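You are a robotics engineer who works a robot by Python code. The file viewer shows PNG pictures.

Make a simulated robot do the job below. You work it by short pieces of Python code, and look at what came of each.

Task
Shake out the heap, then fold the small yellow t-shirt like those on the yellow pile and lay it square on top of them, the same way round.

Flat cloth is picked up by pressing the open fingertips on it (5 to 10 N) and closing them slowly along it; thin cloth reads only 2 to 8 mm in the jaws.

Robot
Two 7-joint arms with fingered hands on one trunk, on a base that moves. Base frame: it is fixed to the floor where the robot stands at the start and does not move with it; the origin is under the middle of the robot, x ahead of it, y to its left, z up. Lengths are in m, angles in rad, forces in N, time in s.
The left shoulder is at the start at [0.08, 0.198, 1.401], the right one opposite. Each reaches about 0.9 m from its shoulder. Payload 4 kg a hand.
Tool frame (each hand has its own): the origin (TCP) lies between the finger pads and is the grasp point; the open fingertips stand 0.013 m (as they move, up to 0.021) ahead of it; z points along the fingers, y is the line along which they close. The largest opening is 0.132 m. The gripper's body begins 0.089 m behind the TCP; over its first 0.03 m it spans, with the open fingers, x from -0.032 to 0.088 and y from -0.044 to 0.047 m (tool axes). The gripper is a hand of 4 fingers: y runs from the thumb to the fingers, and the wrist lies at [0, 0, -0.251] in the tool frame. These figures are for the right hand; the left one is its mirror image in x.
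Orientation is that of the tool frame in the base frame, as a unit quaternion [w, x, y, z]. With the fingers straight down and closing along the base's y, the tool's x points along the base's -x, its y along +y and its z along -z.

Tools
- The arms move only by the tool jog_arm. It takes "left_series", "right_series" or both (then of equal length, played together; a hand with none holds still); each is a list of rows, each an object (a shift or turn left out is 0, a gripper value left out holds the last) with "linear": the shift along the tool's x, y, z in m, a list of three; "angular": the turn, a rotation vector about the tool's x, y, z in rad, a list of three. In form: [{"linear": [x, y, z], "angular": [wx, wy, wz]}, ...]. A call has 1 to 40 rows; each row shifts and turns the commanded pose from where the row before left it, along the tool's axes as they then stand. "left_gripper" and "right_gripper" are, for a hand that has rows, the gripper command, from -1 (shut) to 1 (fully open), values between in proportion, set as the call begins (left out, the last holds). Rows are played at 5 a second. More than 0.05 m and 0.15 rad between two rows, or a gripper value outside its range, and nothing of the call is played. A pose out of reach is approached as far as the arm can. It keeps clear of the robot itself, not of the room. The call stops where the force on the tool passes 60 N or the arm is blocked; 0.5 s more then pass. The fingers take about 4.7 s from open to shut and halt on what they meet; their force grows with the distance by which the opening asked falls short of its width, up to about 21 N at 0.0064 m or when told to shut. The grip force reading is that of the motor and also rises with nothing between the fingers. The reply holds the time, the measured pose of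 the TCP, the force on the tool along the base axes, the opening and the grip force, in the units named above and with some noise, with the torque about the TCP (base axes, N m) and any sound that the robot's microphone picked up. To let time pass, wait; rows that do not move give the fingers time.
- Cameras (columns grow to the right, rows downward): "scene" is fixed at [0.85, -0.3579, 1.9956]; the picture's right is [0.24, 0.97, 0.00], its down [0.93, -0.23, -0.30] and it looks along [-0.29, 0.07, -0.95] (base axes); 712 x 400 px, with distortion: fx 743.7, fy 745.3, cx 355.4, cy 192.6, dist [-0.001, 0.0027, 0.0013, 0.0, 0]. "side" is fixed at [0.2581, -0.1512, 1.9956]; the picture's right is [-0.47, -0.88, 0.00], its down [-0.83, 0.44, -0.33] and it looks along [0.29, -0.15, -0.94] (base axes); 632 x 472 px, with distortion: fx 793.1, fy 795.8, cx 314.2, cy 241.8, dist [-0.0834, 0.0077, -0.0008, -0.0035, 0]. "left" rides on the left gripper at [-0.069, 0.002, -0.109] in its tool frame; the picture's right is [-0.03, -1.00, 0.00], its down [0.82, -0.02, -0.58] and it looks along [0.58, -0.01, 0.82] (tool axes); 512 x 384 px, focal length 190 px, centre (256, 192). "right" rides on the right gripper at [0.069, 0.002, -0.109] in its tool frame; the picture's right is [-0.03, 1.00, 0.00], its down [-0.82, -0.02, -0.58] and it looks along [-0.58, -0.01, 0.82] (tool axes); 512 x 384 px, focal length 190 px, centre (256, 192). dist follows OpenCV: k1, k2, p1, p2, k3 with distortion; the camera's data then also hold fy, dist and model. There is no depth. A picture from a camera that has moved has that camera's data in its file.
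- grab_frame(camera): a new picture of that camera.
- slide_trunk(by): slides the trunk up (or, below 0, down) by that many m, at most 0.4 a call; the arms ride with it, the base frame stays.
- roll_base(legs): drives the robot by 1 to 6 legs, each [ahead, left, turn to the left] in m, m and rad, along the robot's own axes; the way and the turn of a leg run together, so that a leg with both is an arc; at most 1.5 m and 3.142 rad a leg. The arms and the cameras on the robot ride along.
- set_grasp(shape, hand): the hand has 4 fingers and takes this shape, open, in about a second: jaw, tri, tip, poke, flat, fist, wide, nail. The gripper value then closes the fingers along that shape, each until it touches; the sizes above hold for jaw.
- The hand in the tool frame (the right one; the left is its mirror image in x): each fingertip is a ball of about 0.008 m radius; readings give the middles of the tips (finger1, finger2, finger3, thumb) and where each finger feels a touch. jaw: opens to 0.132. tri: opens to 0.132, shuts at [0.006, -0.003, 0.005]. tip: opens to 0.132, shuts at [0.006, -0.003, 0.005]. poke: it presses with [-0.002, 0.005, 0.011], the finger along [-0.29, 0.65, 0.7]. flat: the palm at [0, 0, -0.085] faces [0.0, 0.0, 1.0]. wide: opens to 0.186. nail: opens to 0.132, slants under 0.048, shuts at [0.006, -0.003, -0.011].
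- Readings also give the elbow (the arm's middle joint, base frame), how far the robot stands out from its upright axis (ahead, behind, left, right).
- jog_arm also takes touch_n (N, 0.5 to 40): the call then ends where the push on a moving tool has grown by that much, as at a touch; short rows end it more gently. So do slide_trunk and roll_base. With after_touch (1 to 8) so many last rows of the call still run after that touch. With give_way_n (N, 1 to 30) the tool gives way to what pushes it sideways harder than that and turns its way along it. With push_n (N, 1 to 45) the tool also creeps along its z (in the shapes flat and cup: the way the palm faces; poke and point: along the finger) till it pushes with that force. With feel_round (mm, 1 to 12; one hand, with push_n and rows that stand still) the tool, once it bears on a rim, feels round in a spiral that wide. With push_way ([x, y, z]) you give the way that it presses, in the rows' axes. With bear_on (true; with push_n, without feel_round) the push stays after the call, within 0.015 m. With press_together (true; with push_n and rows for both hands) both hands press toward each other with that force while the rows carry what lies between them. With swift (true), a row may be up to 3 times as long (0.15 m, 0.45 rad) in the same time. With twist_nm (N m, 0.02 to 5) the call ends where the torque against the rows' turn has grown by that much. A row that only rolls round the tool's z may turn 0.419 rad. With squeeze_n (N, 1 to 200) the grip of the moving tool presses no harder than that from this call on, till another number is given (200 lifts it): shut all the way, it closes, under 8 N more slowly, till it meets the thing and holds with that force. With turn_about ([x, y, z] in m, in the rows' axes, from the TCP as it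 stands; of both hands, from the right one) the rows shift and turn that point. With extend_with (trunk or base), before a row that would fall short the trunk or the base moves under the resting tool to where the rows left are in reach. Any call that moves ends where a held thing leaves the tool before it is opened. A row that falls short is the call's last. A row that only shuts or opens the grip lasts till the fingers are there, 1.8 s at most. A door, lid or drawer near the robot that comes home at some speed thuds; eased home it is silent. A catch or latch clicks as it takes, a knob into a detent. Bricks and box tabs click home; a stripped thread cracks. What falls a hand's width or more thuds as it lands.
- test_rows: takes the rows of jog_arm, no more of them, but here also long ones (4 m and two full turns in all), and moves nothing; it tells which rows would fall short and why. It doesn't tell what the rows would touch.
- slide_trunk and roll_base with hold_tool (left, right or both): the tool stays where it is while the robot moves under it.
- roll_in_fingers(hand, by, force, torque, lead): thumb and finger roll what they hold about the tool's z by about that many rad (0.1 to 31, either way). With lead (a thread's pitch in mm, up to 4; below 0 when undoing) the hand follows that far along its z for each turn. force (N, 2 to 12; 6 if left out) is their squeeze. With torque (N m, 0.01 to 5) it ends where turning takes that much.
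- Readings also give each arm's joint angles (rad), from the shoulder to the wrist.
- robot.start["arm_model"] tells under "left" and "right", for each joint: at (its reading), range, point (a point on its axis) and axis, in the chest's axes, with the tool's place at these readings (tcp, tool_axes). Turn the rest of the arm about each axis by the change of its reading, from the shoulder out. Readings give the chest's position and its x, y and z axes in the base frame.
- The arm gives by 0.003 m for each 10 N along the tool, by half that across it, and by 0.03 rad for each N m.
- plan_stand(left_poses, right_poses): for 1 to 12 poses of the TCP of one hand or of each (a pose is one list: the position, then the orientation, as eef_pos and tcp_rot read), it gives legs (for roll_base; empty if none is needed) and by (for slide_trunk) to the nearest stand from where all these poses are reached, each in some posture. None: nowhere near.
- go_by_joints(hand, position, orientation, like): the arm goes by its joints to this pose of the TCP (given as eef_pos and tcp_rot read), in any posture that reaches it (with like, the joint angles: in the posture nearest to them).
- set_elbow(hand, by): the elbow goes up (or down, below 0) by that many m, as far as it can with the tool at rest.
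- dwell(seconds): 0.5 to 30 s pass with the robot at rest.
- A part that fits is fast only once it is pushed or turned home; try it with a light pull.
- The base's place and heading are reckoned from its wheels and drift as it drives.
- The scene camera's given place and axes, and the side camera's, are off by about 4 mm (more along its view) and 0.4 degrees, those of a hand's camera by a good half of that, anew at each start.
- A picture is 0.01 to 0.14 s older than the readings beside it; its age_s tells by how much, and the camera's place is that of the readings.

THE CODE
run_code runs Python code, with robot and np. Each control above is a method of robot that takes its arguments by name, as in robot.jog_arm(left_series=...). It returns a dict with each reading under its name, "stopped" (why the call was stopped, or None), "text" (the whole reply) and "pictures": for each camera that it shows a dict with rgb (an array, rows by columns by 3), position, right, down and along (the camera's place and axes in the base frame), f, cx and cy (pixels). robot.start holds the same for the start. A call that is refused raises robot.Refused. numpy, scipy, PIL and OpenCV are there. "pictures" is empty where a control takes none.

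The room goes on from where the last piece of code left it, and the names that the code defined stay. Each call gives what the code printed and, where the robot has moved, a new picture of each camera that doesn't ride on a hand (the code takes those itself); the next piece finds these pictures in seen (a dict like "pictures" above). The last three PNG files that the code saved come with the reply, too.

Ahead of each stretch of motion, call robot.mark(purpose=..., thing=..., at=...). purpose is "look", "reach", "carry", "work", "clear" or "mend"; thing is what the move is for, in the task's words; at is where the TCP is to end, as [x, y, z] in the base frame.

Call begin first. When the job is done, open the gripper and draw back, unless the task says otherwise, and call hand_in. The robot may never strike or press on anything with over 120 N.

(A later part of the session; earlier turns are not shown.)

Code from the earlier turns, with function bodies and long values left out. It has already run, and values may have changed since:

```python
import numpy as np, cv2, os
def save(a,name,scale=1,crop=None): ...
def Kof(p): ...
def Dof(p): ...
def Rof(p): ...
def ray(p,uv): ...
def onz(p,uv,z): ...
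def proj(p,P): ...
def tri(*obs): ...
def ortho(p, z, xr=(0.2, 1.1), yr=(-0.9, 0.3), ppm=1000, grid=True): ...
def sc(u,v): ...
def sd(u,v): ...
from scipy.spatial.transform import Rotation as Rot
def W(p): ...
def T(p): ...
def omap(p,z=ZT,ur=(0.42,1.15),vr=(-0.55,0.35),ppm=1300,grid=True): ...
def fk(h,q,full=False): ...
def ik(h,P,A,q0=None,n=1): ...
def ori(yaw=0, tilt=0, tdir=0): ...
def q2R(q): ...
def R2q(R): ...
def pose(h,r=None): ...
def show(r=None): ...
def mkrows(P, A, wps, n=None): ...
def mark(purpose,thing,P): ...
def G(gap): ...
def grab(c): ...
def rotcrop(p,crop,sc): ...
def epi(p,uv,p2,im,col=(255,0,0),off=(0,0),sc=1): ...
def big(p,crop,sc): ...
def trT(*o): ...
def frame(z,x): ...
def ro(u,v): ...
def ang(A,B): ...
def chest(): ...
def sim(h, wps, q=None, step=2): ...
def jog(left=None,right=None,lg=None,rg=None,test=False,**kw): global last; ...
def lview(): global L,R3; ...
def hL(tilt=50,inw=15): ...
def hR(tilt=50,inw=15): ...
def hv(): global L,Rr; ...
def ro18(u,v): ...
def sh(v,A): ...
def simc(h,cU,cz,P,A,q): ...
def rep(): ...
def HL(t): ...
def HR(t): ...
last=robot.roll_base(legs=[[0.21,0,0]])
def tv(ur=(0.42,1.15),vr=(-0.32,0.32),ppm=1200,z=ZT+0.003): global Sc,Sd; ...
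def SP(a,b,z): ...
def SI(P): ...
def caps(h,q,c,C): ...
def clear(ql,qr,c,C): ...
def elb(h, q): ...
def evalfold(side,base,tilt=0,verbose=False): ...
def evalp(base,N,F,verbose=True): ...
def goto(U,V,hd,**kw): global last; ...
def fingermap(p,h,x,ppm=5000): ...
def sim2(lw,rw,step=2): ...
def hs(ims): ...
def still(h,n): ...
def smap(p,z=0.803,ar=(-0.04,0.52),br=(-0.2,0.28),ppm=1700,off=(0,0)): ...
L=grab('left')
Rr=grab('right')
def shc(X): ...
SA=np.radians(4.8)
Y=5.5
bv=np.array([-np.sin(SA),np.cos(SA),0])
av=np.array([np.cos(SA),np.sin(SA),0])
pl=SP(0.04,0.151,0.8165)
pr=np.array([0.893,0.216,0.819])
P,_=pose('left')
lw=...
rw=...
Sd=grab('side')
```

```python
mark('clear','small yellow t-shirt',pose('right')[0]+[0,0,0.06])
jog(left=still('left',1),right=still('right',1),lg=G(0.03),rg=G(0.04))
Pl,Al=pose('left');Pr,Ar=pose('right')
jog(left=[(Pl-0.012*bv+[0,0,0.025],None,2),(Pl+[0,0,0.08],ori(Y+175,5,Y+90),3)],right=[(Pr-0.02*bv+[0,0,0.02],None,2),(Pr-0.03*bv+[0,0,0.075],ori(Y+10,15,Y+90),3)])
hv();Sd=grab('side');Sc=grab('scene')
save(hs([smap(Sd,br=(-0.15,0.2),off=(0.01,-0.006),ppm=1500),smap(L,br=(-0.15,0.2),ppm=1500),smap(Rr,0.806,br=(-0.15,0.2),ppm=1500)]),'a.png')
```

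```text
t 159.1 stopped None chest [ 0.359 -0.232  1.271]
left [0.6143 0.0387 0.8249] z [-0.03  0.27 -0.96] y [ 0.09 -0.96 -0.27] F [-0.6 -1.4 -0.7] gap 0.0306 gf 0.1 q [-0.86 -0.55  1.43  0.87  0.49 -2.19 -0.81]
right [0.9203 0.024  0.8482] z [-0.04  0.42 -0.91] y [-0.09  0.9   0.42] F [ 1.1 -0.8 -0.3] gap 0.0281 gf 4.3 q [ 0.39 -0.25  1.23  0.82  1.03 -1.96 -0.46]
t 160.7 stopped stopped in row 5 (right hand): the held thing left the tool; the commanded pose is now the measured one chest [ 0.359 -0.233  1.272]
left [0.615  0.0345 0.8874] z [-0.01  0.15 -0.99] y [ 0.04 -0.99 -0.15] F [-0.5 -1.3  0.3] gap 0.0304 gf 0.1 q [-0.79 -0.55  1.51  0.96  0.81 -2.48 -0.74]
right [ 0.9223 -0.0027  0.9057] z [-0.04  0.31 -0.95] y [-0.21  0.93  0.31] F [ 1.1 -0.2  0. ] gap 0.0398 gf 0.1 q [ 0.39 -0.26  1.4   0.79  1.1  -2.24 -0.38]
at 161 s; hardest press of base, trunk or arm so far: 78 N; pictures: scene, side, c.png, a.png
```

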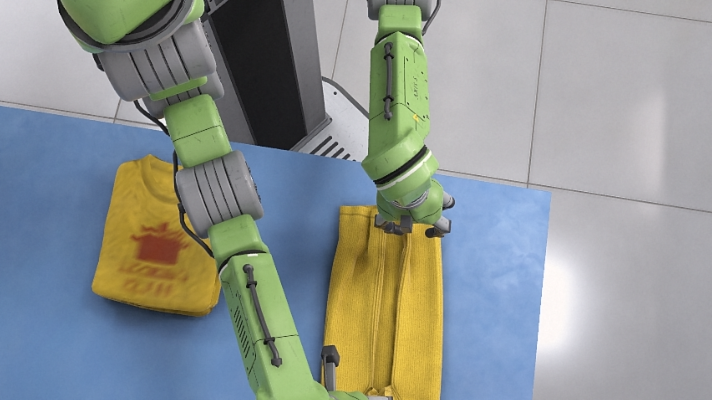

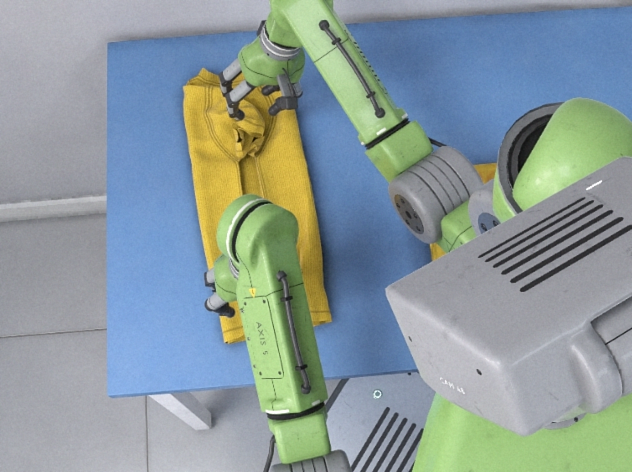

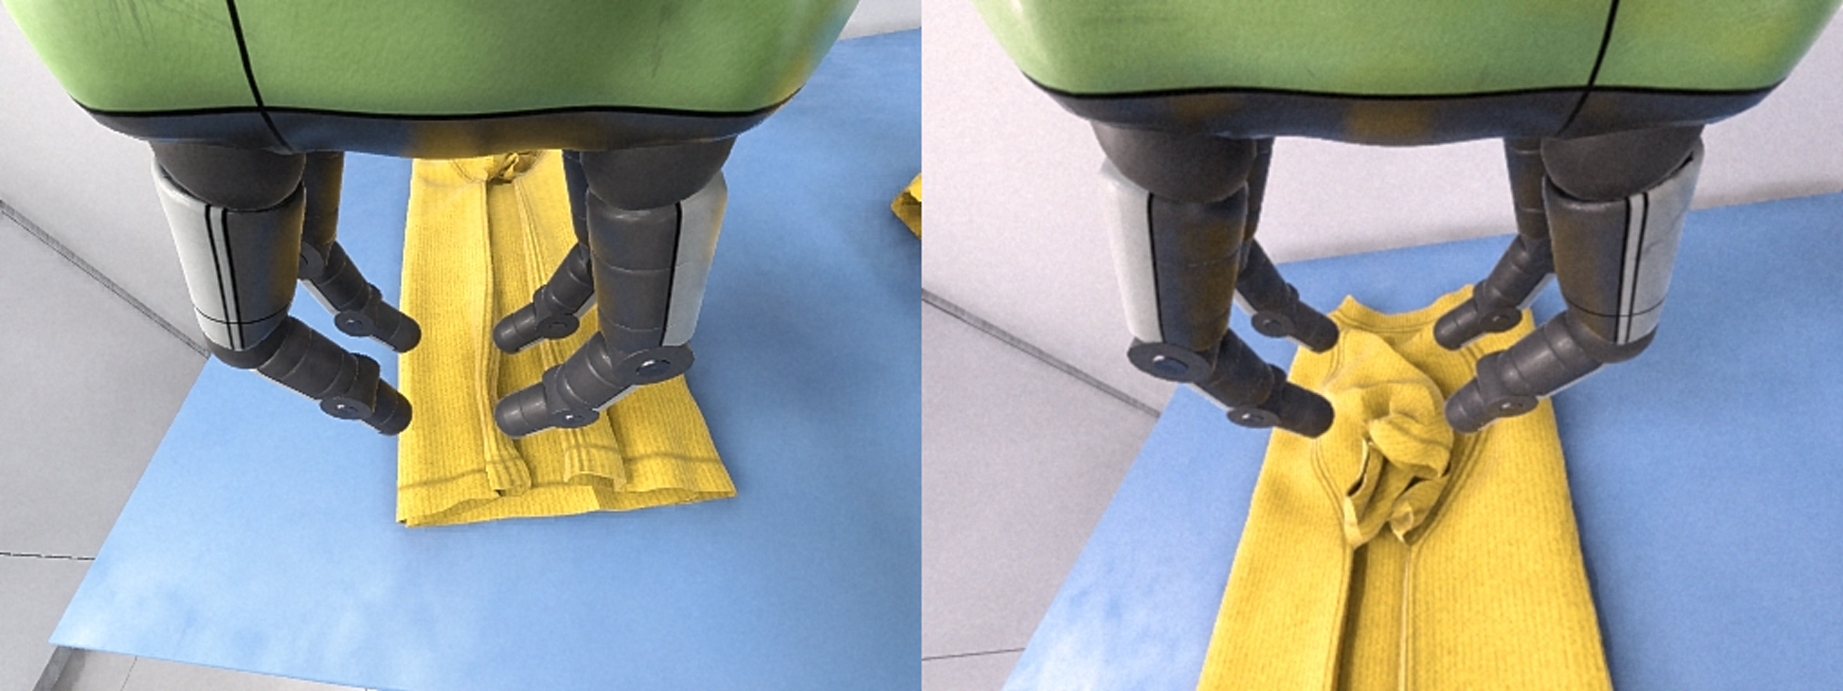

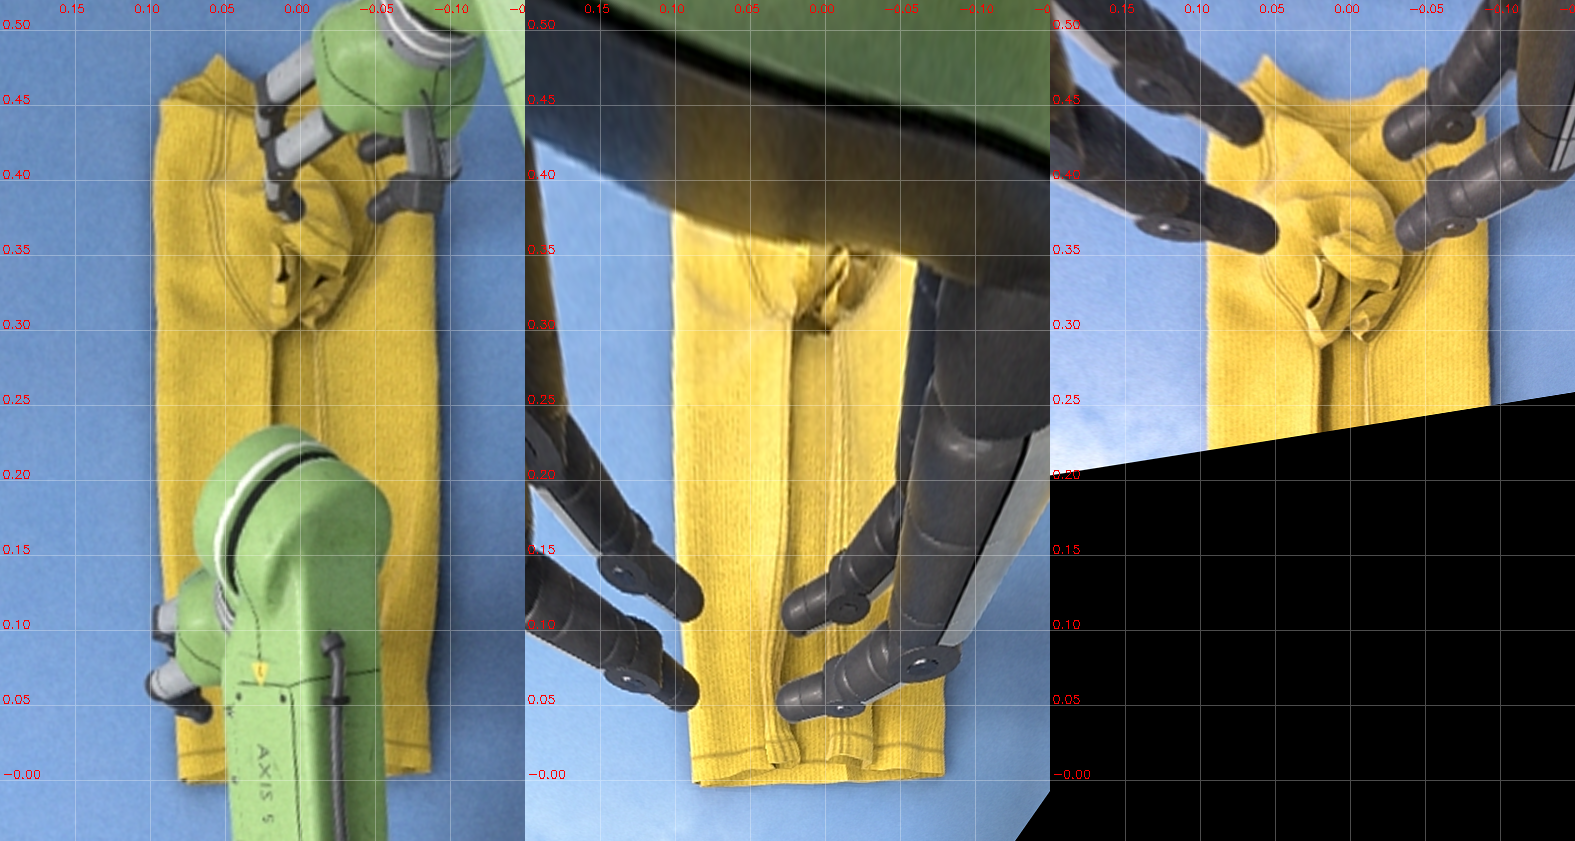

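```python
ims=[]
for z in(0.815,0.825,0.835,0.845):
    ims.append(np.vstack([smap(p,z,(0.28,0.42),(-0.065,0.065),3200,off=o) for p,o in((Sd,(0.01,-0.008)),(Rr,(0,0)))]))
save(hs(ims),'a.png')
save(hs([rotcrop(L,(225,75,325,125),9),big(Sc,(340,360,440,400),11.25)]),'b.png')
```

```text
at 161 s; hardest press of base, trunk or arm so far: 78 N; pictures: a.png
```

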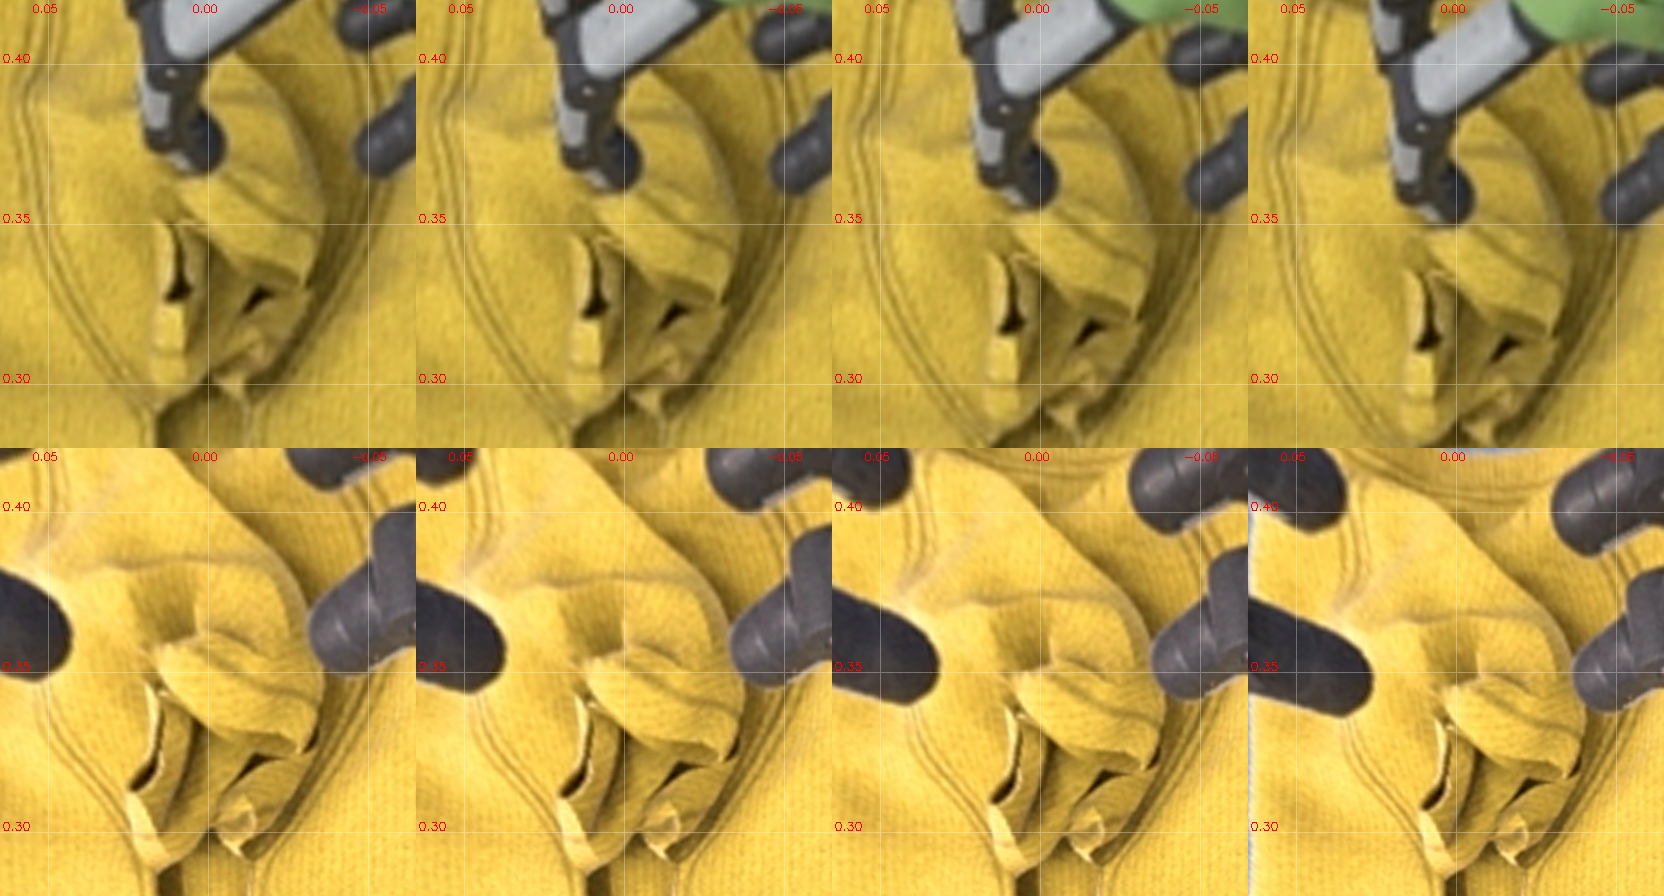

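```python
pr=SP(0.342,-0.004,0.838)
mark('work','small yellow t-shirt',pr)
rw=[(pr+[0,0,0.03],ori(Y+10),4),(pr,ori(Y+10),3)]
sim2([(pose('left')[0],None,4),(pose('left')[0],None,3)],rw)
jog(right=rw,rg=G(0.018))
jog(right=still('right',7),push_n=7)
Rr=grab('right');save(Rr['rgb'][::-1,::-1].copy(),'b.png',2)
jog(right=[(SP(0.345,-0.012,0.905),ori(Y+25,10,Y+90),4)])
Rr=grab('right');Sd=grab('side');save(Rr['rgb'][::-1,::-1].copy(),'c.png',2)
ims=[]
for z in(0.815,0.825,0.835,0.845):
    ims.append(np.vstack([smap(p,z,(0.28,0.42),(-0.065,0.065),3200,off=o) for p,o in((Sd,(0.01,-0.008)),(Rr,(0,0)))]))
save(hs(ims),'a.png')
```

```text
clear 0.064 zmin 0.99 | l e0.000 [-0.79 -0.53  1.5   0.96  0.81 -2.48 -0.74] el[0.02 0.26] r0.00 m0.000 | r e0.000 [ 0.2  -0.01  1.21  0.62  0.84 -2.3  -0.29] el[0.08 0.2 ] r0.08 m0.010
clear 0.067 zmin 0.96 | l e0.000 [-0.79 -0.53  1.5   0.96  0.81 -2.48 -0.74] el[0.02 0.26] r0.00 m0.000 | r e0.000 [ 0.2  -0.01  1.13  0.64  0.78 -2.21 -0.35] el[0.08 0.2 ] r0.00 m0.010
t 162.6 stopped None chest [ 0.359 -0.232  1.272]
left [0.615  0.0352 0.8874] z [-0.02  0.15 -0.99] y [ 0.04 -0.99 -0.15] F [-0.7 -1.7  0.8] gap 0.0304 gf 0.1 q [-0.79 -0.55  1.51  0.96  0.81 -2.48 -0.74]
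right [0.9202 0.0161 0.838 ] z [ 0.  0. -1.] y [-0.27  0.96  0.  ] F [0.2 1.2 0.3] gap 0.0173 gf 0.0 q [ 0.2  -0.03  1.16  0.64  0.78 -2.21 -0.35]
t 164.4 stopped None chest [ 0.359 -0.232  1.272]
left [0.6147 0.035  0.8876] z [-0.02  0.15 -0.99] y [ 0.04 -0.99 -0.15] F [-0.5 -1.6  0.5] gap 0.0304 gf 0.1 q [-0.79 -0.54  1.51  0.96  0.81 -2.48 -0.74]
right [0.92   0.0159 0.8224] z [ 0.  0. -1.] y [-0.27  0.96  0.  ] F [-0.1 -0.6  3.6] gap 0.0179 gf 0.1 q [ 0.2  -0.02  1.11  0.65  0.75 -2.15 -0.38]
t 165.9 stopped None chest [ 0.359 -0.232  1.272]
left [0.615  0.035  0.8875] z [-0.02  0.15 -0.99] y [ 0.04 -0.99 -0.15] F [-1.  -1.5  0.7] gap 0.0304 gf 0.1 q [-0.79 -0.54  1.51  0.96  0.81 -2.48 -0.74]
right [0.9246 0.008  0.9039] z [-0.02  0.17 -0.99] y [-0.51  0.85  0.16] F [ 1.4 -1.2  0.1] gap 0.0191 gf 0.1 q [ 0.3  -0.13  1.34  0.72  1.02 -2.33 -0.58]
at 166 s; hardest press of base, trunk or arm so far: 78 N; pictures: scene, side, b.png, c.png, a.png
```

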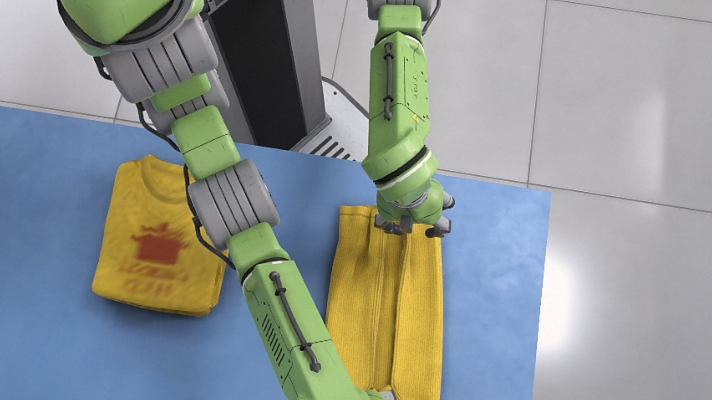

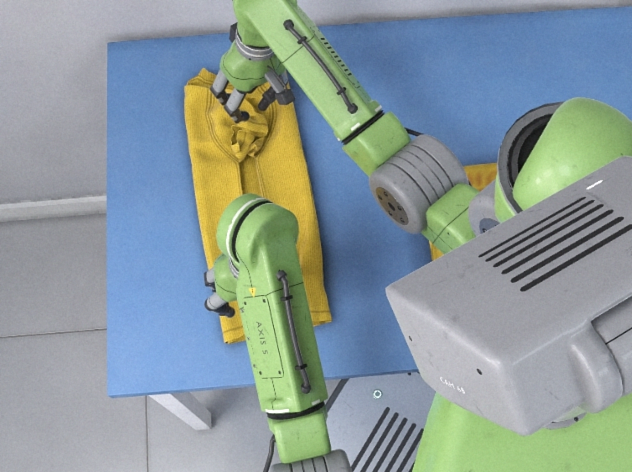

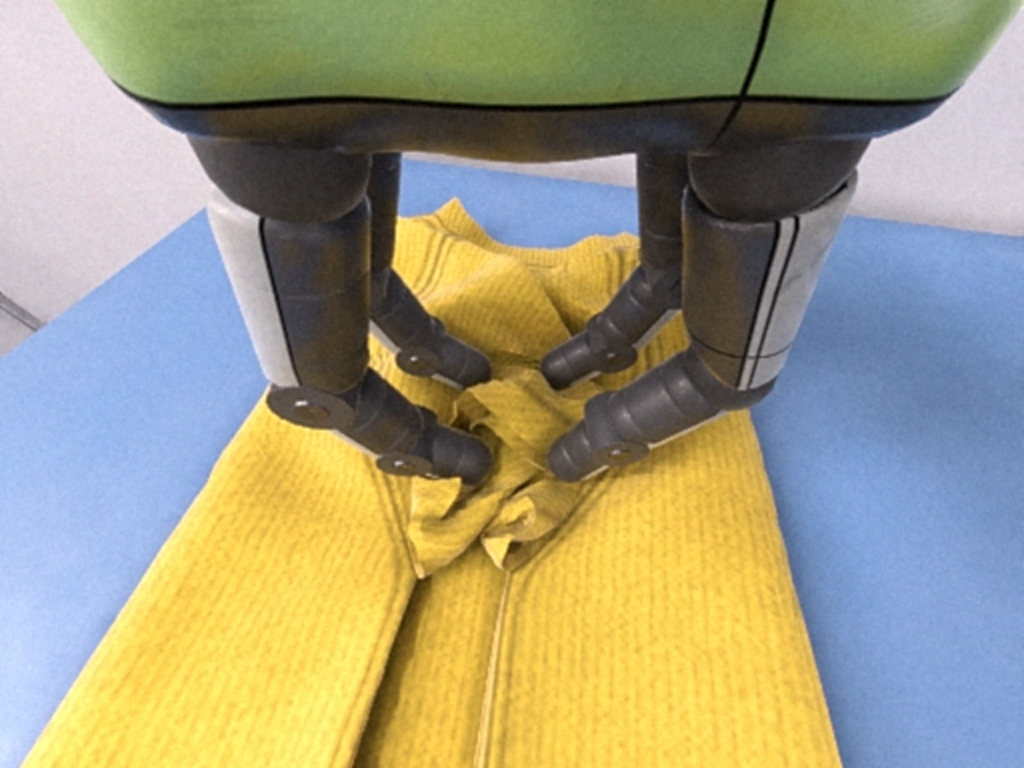

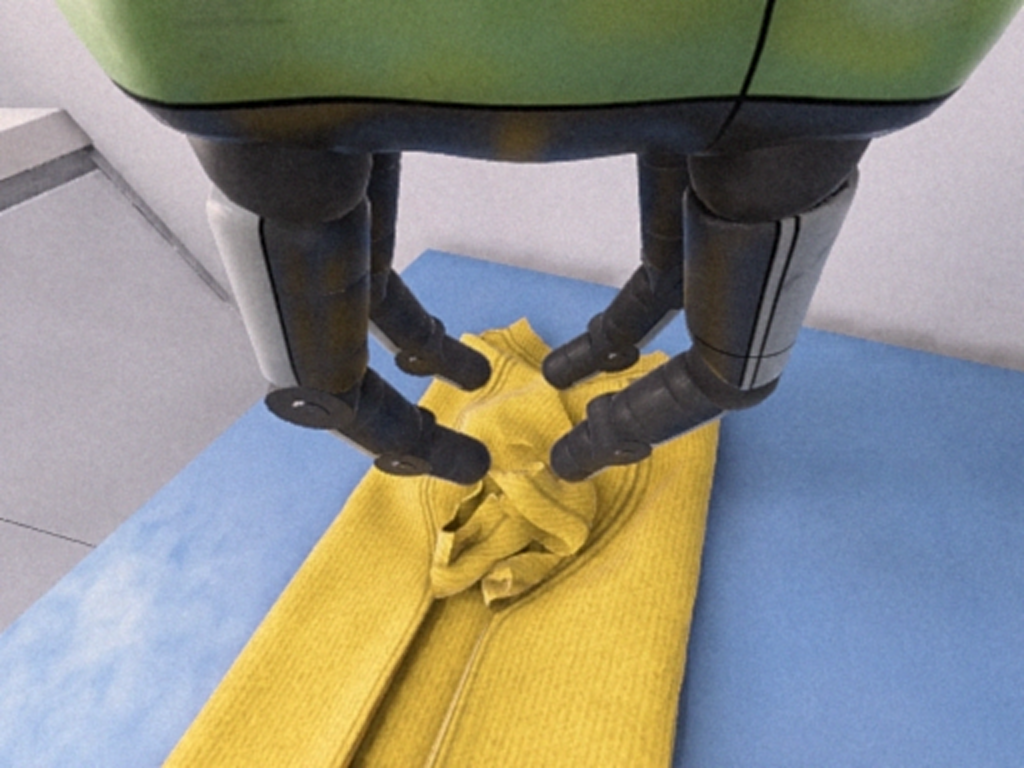

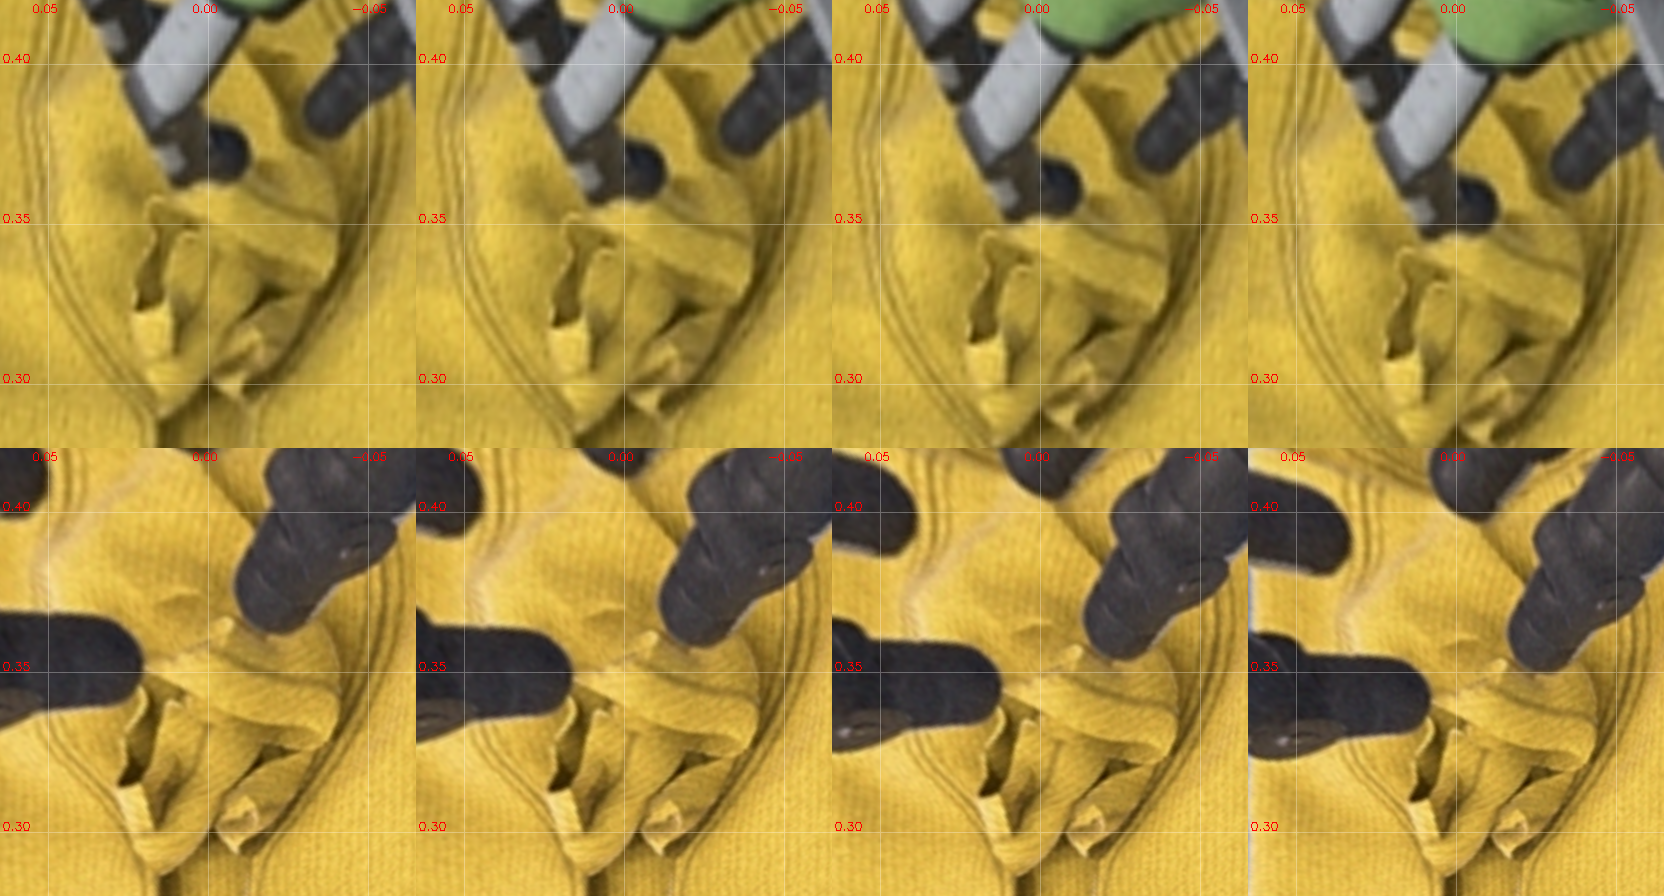

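```python
def HH(sg,t=0,out=5,yaw=None):
    yaw=np.degrees(SA) if yaw is None else yaw
    R1=ori(90+yaw,out,yaw-sg*90)
    return Rot.from_rotvec(np.radians(t)*np.array([np.sin(np.radians(yaw)),-np.cos(np.radians(yaw)),0])).as_matrix()@R1
print(HH(1,30).round(2))
def evalq(base,seq):
    c=np.array([base[0],base[1],base[3]]);C=Rot.from_euler('z',base[2],degrees=True).as_matrix()
    ql=np.array([0.1,0.2,0.8,0.8,0.7,-2.1,-2.4]);qr=np.array([-0.3,0.3,0.7,0.7,0.6,-2.0,-2.1])
    for pl,Al,pr,Ar in seq:
        e1,ql=ik('left',C.T@(pl-c),C.T@Al,ql);e2,qr=ik('right',C.T@(pr-c),C.T@Ar,qr)
        print('  e %.3f %.3f clear %.3f'%(e1,e2,clear(ql,qr,c,C)),elb('left',ql).round(2),elb('right',qr).round(2),ql.round(2),qr.round(2))
def both(a,z,t,out,hw=0.07): return (SP(a,hw,z),HH(1,t,out),SP(a,-hw,z),HH(-1,t,out))
for out in(5,8):
    evalq([0.40,-0.11,0,1.272],[both(0.44,0.816,0,out),both(0.37,0.96,15,12)])
evalq([0.13,-0.13,0,1.272],[both(0.10,0.96,15,12),both(0.015,0.84,35,12)])
evalq([0.21,-0.11,0,1.272],[both(0.22,0.82,0,7,0.068),both(0.16,1.08,10,12,0.068)])
```

```text
[[ 0.04 -0.86  0.5 ]
 [-1.   -0.07 -0.05]
 [ 0.08 -0.5  -0.86]]
  e 0.000 0.000 clear 0.034 [0.14 0.2 ] [0.2  0.14] [ 0.06  0.37  0.68  0.63  0.8  -2.09 -2.4 ] [-0.42  0.89  0.22  0.4   0.64 -1.78 -2.26]
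  e 0.000 0.000 clear 0.038 [0.04 0.19] [0.09 0.19] [ 0.12 -0.25  1.33  1.07  1.15 -2.41 -2.19] [-0.45  0.11  1.01  1.01  0.94 -2.29 -1.93]
  e 0.000 0.000 clear 0.036 [0.14 0.2 ] [0.19 0.15] [ 0.08  0.37  0.68  0.63  0.85 -2.08 -2.42] [-0.4   0.84  0.26  0.42  0.69 -1.78 -2.29]
  e 0.000 0.000 clear 0.038 [0.04 0.19] [0.09 0.19] [ 0.12 -0.25  1.33  1.07  1.15 -2.41 -2.19] [-0.45  0.1   1.03  1.    0.93 -2.28 -1.94]
  e 0.000 0.000 clear 0.038 [0.03 0.19] [0.09 0.19] [ 0.12 -0.26  1.35  1.04  1.13 -2.39 -2.21] [-0.44  0.07  1.12  0.91  0.9  -2.23 -1.98]
  e 0.000 0.000 clear 0.038 [-0.04  0.18] [0.01 0.24] [ 0.14 -0.81  0.92  1.73  0.69 -1.49 -2.84] [-0.63 -0.5   0.87  1.51  0.32 -1.49 -2.23]
  e 0.000 0.000 clear 0.031 [0.11 0.2 ] [0.16 0.16] [ 0.04  0.2   0.83  0.72  0.88 -2.16 -2.32] [-0.4   0.56  0.54  0.53  0.75 -1.95 -2.19]
  e 0.020 0.000 clear 0.033 [0.06 0.2 ] [0.11 0.18] [ 0.08 -0.11  1.66  0.73  1.54 -2.86 -1.72] [-0.42  0.18  1.62  0.36  1.13 -2.5  -1.77]
at 166 s; hardest press of base, trunk or arm so far: 78 N; pictures: none, as the robot has not moved
```

```python
mark('reach','small yellow t-shirt',SP(0.44,0.07,0.88))
goto(0.395,-0.085,0)
Pl,Al=pose('left');Pr,Ar=pose('right')
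lw=[(SP(0.33,0.06,0.93),ori(115,5,-90),9),(SP(0.44,0.072,0.885),HH(1,0,6),7)]
rw=[(SP(0.40,-0.22,0.93),ori(45,8,60),9),(SP(0.44,-0.072,0.885),HH(-1,0,6),7)]
sim2(lw,rw)
r=jog(left=lw,right=rw,test=True)
```

```text
leg [0.1024742  0.11792773] -0.9092983925846929
t 168.5 stopped None chest [ 0.4   -0.086  1.272]
left [ 0.767  -0.1216  0.8872] z [ 0.11  0.1  -0.99] y [-0.75 -0.64 -0.15] F [-1.3 -0.   0.5] gap 0.0304 gf 0.1 q [-0.79 -0.55  1.51  0.96  0.81 -2.49 -0.74]
right [ 0.9376 -0.381   0.9035] z [ 0.12  0.12 -0.99] y [0.35 0.92 0.15] F [ 0.1  0.8 -0.7] gap 0.0191 gf 0.1 q [ 0.3  -0.13  1.34  0.71  1.02 -2.34 -0.58]
at [ 0.395 -0.084  0.   ] 0.2
clear 0.133 zmin 0.99 | l e0.000 [-0.04 -0.2   1.42  0.8   1.23 -2.68 -1.5 ] el[0.04 0.2 ] r0.04 m0.027 | r e0.000 [-0.1   0.22  1.06  0.69  1.03 -2.41 -1.29] el[0.11 0.19] r0.13 m0.022
clear 0.038 zmin 1.00 | l e0.000 [ 0.01  0.39  0.75  0.73  1.   -2.37 -2.16] el[0.14 0.2 ] r0.05 m0.017 | r e0.000 [-0.36  0.72  0.47  0.57  0.84 -2.13 -2.11] el[0.18 0.16] r0.12 m0.023
every row is in reach
at 168 s; hardest press of base, trunk or arm so far: 78 N; pictures: scene, side
```

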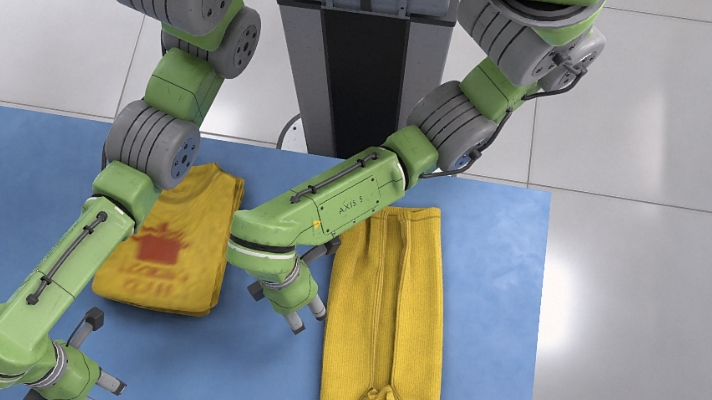

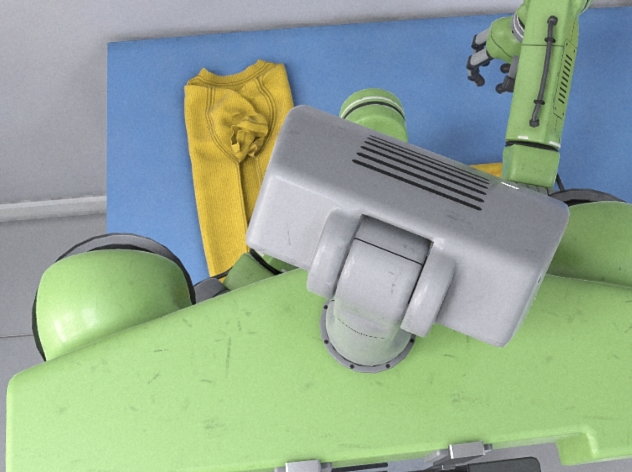

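```python
Sd0=seen['side'];Sc0=seen['scene']
jog(left=lw,right=rw,lg=G(0.036),rg=G(0.036));hv()
kw=dict(ar=(0.33,0.54),br=(-0.13,0.13),ppm=2300)
save(hs([smap(L,0.807,**kw),smap(Rr,0.807,**kw),smap(Sd0,0.807,off=(0,0.004),**kw)]),'a.png')
```

```text
t 172.7 stopped None chest [ 0.4   -0.085  1.269]
left [1.0112 0.1001 0.8843] z [ 0.01 -0.1  -0.99] y [-1.   -0.09  0.  ] F [-1.4  0.6 -0.3] gap 0.0359 gf 0.1 q [ 0.01  0.35  0.88  0.61  0.96 -2.32 -2.2 ]
right [ 1.0246 -0.0438  0.885 ] z [-0.01  0.11 -0.99] y [-1.   -0.09 -0.  ] F [ 0.2 -0.2  1.7] gap 0.0363 gf 0.0 q [-0.36  0.7   0.53  0.53  0.84 -2.13 -2.1 ]
at 173 s; hardest press of base, trunk or arm so far: 78 N; pictures: scene, side, c.png, a.png
```

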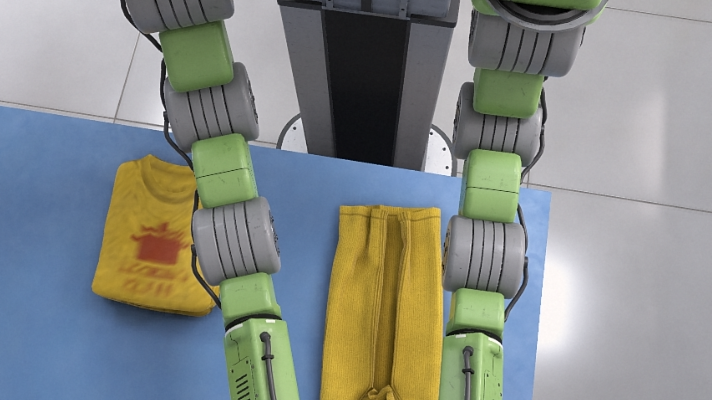

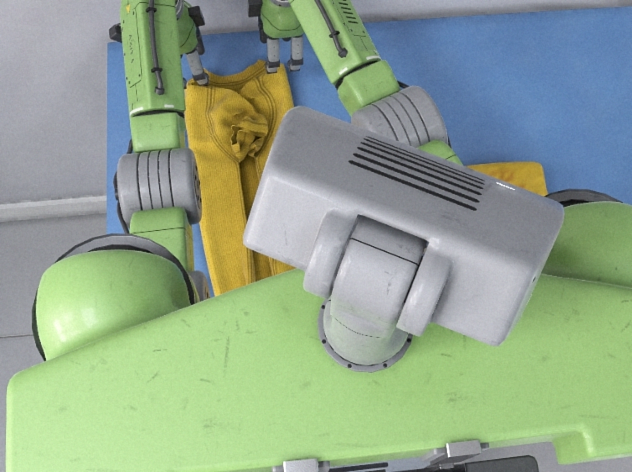

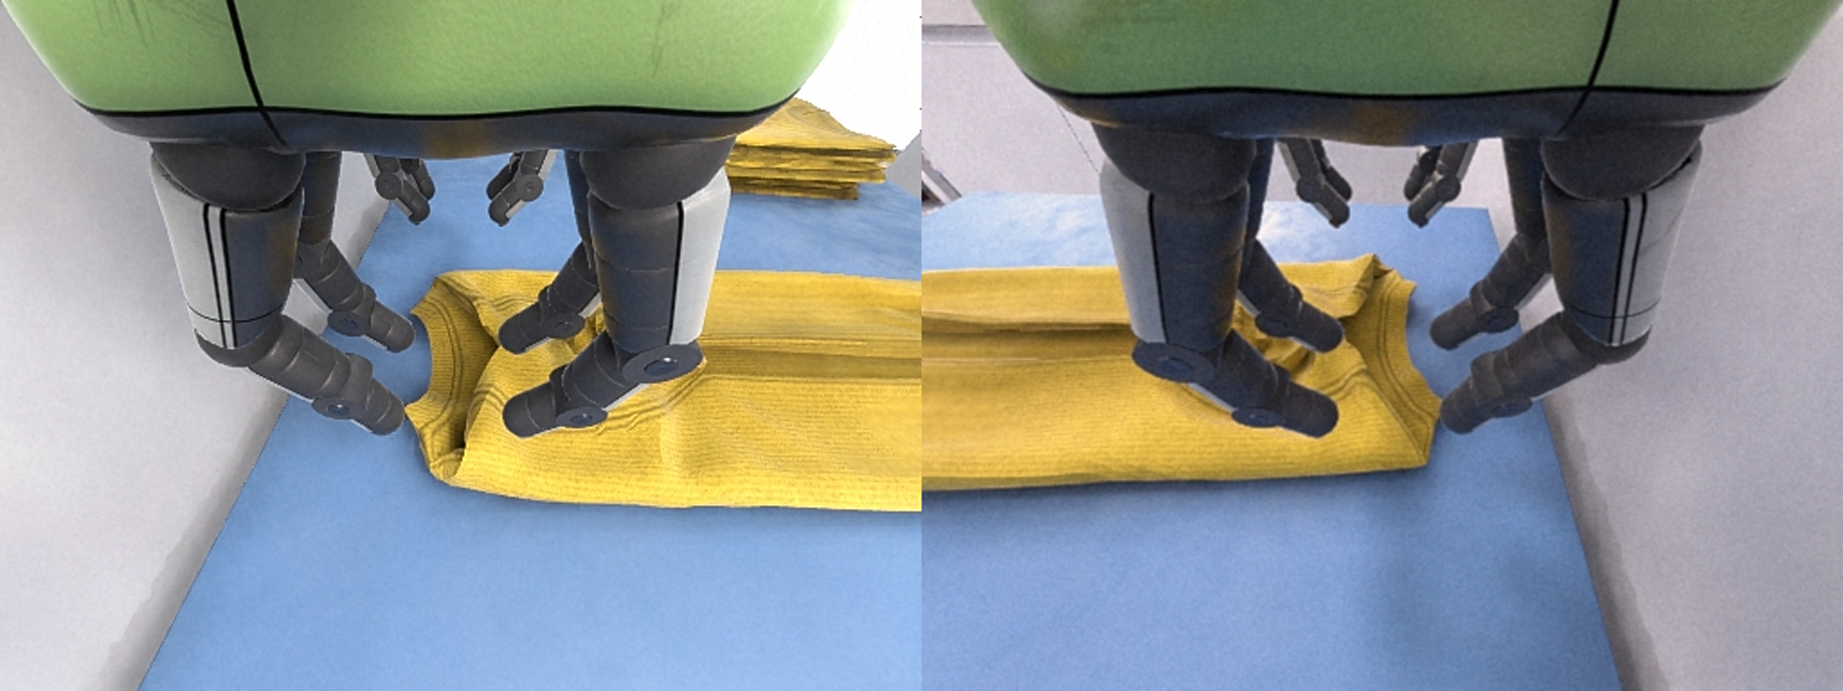

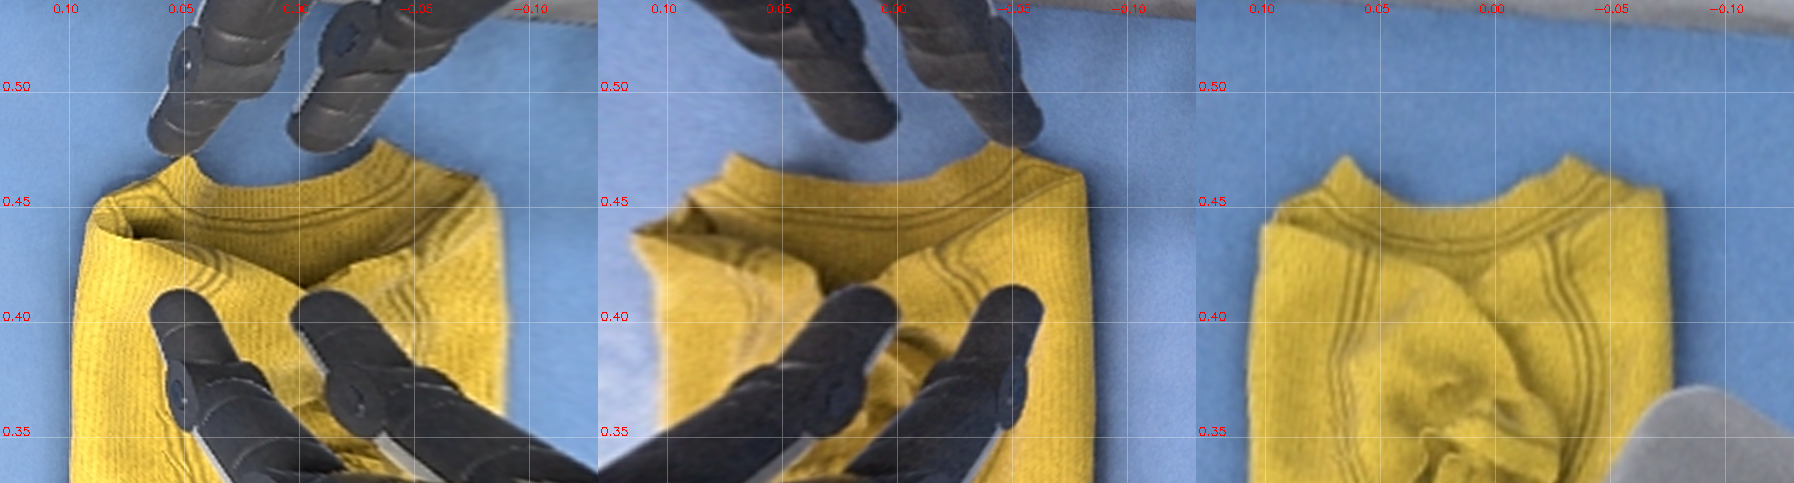

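```python
pl=SP(0.443,0.096,0.822);pr=SP(0.453,-0.085,0.822)
lw=[(pl+[0,0,0.025],None,3),(pl,None,3)];rw=[(pr+[0,0,0.025],None,3),(pr,None,3)]
sim2(lw,rw)
mark('reach','small yellow t-shirt',pl)
jog(left=lw,right=rw,lg=G(0.031),rg=G(0.031))
jog(left=still('left',5),right=still('right',5),push_n=6,bear_on=True);hv()
```

```text
clear 0.075 zmin 0.97 | l e0.000 [ 0.06  0.38  0.75  0.63  0.88 -2.2  -2.32] el[0.14 0.2 ] r0.00 m0.015 | r e0.000 [-0.33  0.79  0.36  0.5   0.75 -1.96 -2.24] el[0.19 0.16] r0.00 m0.014
clear 0.075 zmin 0.94 | l e0.000 [ 0.06  0.39  0.68  0.64  0.83 -2.12 -2.38] el[0.14 0.2 ] r0.00 m0.008 | r e0.000 [-0.33  0.82  0.27  0.48  0.7  -1.87 -2.29] el[0.19 0.16] r0.00 m0.008
t 175.1 stopped None chest [ 0.4   -0.085  1.272]
left [1.0119 0.1228 0.8232] z [ 0.01 -0.1  -0.99] y [-1.   -0.09  0.  ] F [-0.8  2.1 -1.2] gap 0.0311 gf 0.1 q [ 0.06  0.37  0.72  0.62  0.82 -2.1  -2.39]
right [ 1.036  -0.0561  0.8233] z [-0.01  0.11 -0.99] y [-1.   -0.08 -0.  ] F [ 0.5 -2.  -1.1] gap 0.0308 gf 0.1 q [-0.34  0.79  0.31  0.47  0.7  -1.87 -2.29]
t 176.6 stopped None chest [ 0.398 -0.085  1.272]
left [1.0123 0.1219 0.8159] z [ 0.01 -0.1  -0.99] y [-1.   -0.09  0.  ] F [-1.3  0.8  5.1] gap 0.032 gf 0.0 q [ 0.05  0.39  0.69  0.61  0.8  -2.08 -2.4 ]
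right [ 1.0358 -0.0552  0.816 ] z [-0.    0.11 -0.99] y [-1.   -0.08 -0.  ] F [ 0.1 -1.6  5.7] gap 0.0315 gf 0.1 q [-0.34  0.82  0.27  0.46  0.68 -1.83 -2.31]
  ! left_touch: [[-0.0223, 0.0217, 0.0141], -, -, [-0.0238, -0.0262, 0.0139]]
  ! right_touch: [[0.0226, 0.021, 0.0147], -, -, [0.0236, -0.0264, 0.0138]]
at 177 s; hardest press of base, trunk or arm so far: 78 N; pictures: scene, side, c.png
```

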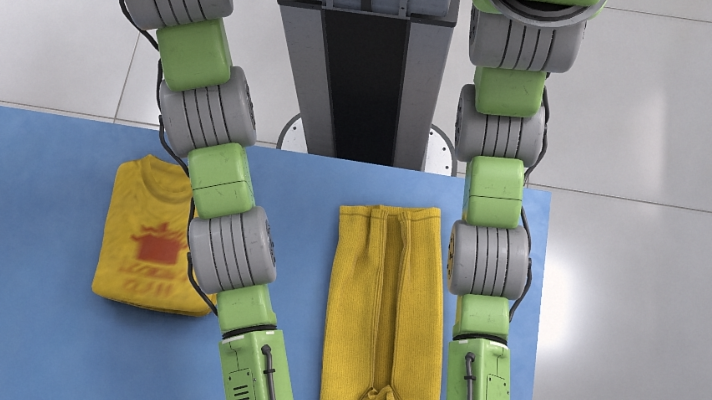

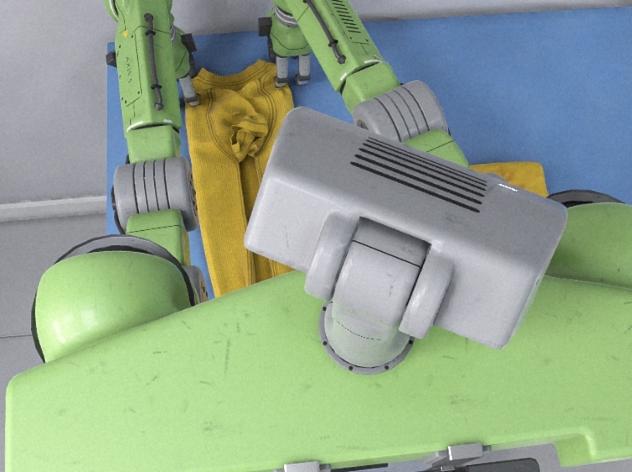

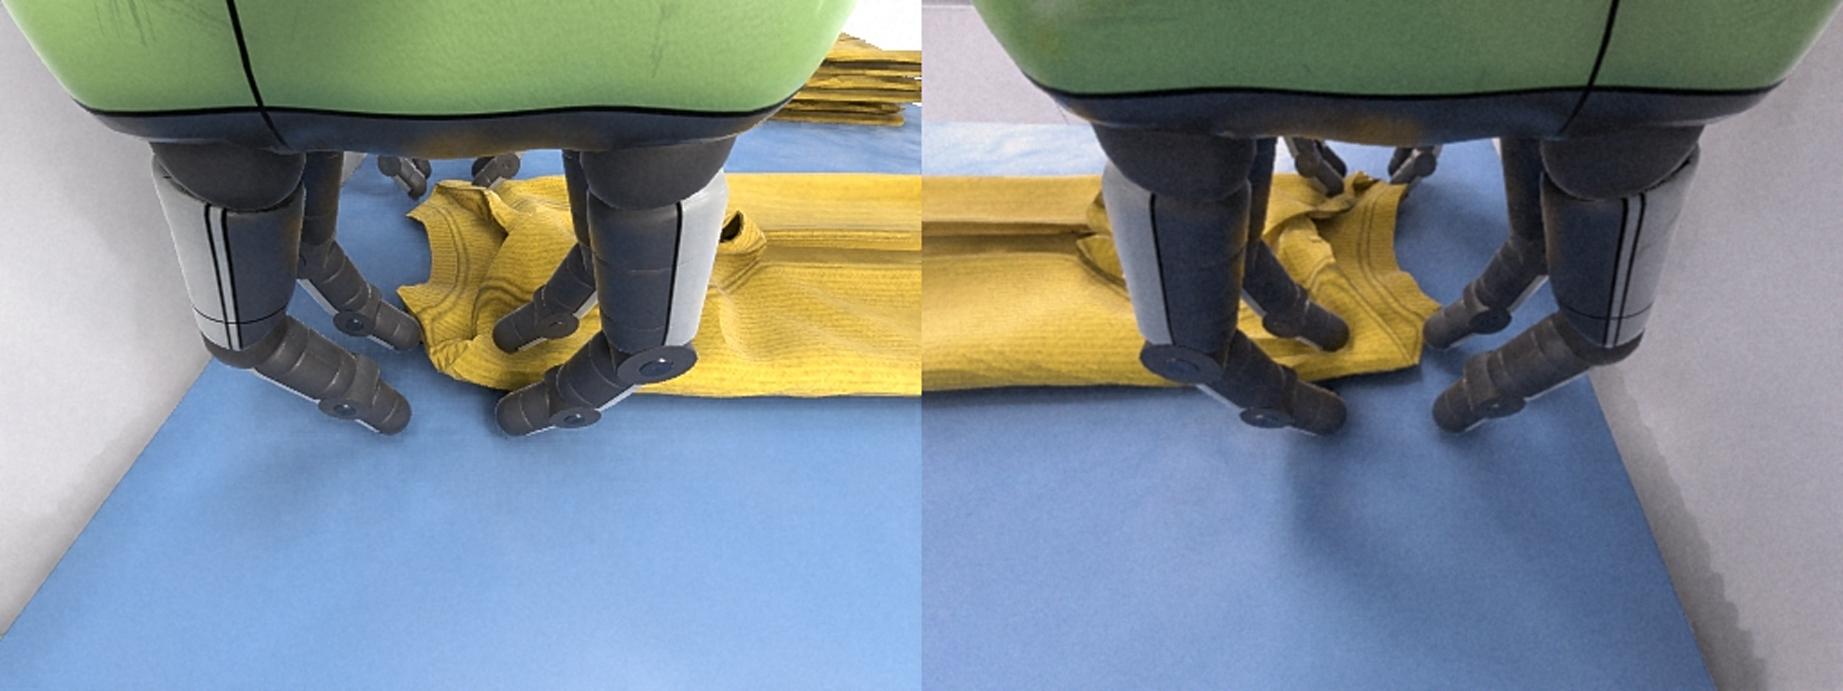

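```python
Pl,_=pose('left');Pr,_=pose('right')
lw=[(Pl+[0,0,-0.001],HH(1,0,-1),3),(Pl+[0,0,-0.001],None,3)];rw=[(Pr+[0,0,-0.001],HH(-1,0,-1),3),(Pr+[0,0,-0.001],None,3)]
sim2(lw,rw)
jog(left=lw,right=rw,push_n=6,bear_on=True)
Pl,_=pose('left');Pr,_=pose('right')
jog(left=[(Pl-0.011*av,None,6),(Pl-0.011*av,None,6)],right=[(Pr-0.011*av,None,6),(Pr-0.011*av,None,6)],lg=-1,rg=-1,push_n=6)
print(last['left_fingertips'],last['right_fingertips']);hv()
```

```text
clear 0.050 zmin 0.94 | l e0.000 [-0.    0.41  0.66  0.61  0.68 -2.07 -2.36] el[0.14 0.2 ] r0.04 m0.000 | r e0.000 [-0.38  0.95  0.15  0.38  0.54 -1.79 -2.27] el[0.2  0.15] r0.04 m0.000
clear 0.050 zmin 0.94 | l e0.000 [-0.    0.41  0.66  0.61  0.68 -2.07 -2.36] el[0.14 0.2 ] r0.00 m0.000 | r e0.000 [-0.38  0.95  0.15  0.38  0.54 -1.79 -2.27] el[0.2  0.15] r0.00 m0.000
t 178.1 stopped None chest [ 0.397 -0.085  1.272]
left [1.0126 0.1209 0.817 ] z [-0.  0. -1.] y [-1.   -0.08  0.  ] F [-0.8  0.3  7.4] gap 0.0294 gf 0.0 q [ 0.    0.4   0.68  0.61  0.7  -2.08 -2.37]
right [ 1.0358 -0.0543  0.8167] z [-0.   -0.01 -1.  ] y [-1.   -0.08  0.  ] F [-1.6 -1.2  7. ] gap 0.0308 gf 0.1 q [-0.38  0.94  0.17  0.38  0.55 -1.8  -2.27]
t 180.7 stopped None chest [ 0.398 -0.085  1.272]
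left [1.002  0.1204 0.8161] z [ 0.    0.01 -1.  ] y [-1.   -0.08 -0.  ] F [0.4 0.5 4. ] gap 0.0 gf 20.6 q [ 0.    0.33  0.73  0.65  0.71 -2.11 -2.35]
right [ 1.0262 -0.0552  0.8173] z [ 0.01 -0.01 -1.  ] y [-1.   -0.08 -0.  ] F [ 0.4 -0.8  5.5] gap 0.0 gf 21.2 q [-0.39  0.81  0.3   0.44  0.58 -1.88 -2.22]
[[-0.0177, 0.0079, 0.0057], [0.0173, 0.0083, 0.0041], [0.0184, -0.0064, 0.0059], [-0.0186, -0.0024, 0.0061]] [[0.0181, 0.0055, 0.0068], [-0.0187, 0.0078, 0.0049], [-0.018, -0.0085, 0.0061], [0.0186, -0.0036, 0.0065]]
at 181 s; hardest press of base, trunk or arm so far: 78 N; pictures: scene, side, c.png
```

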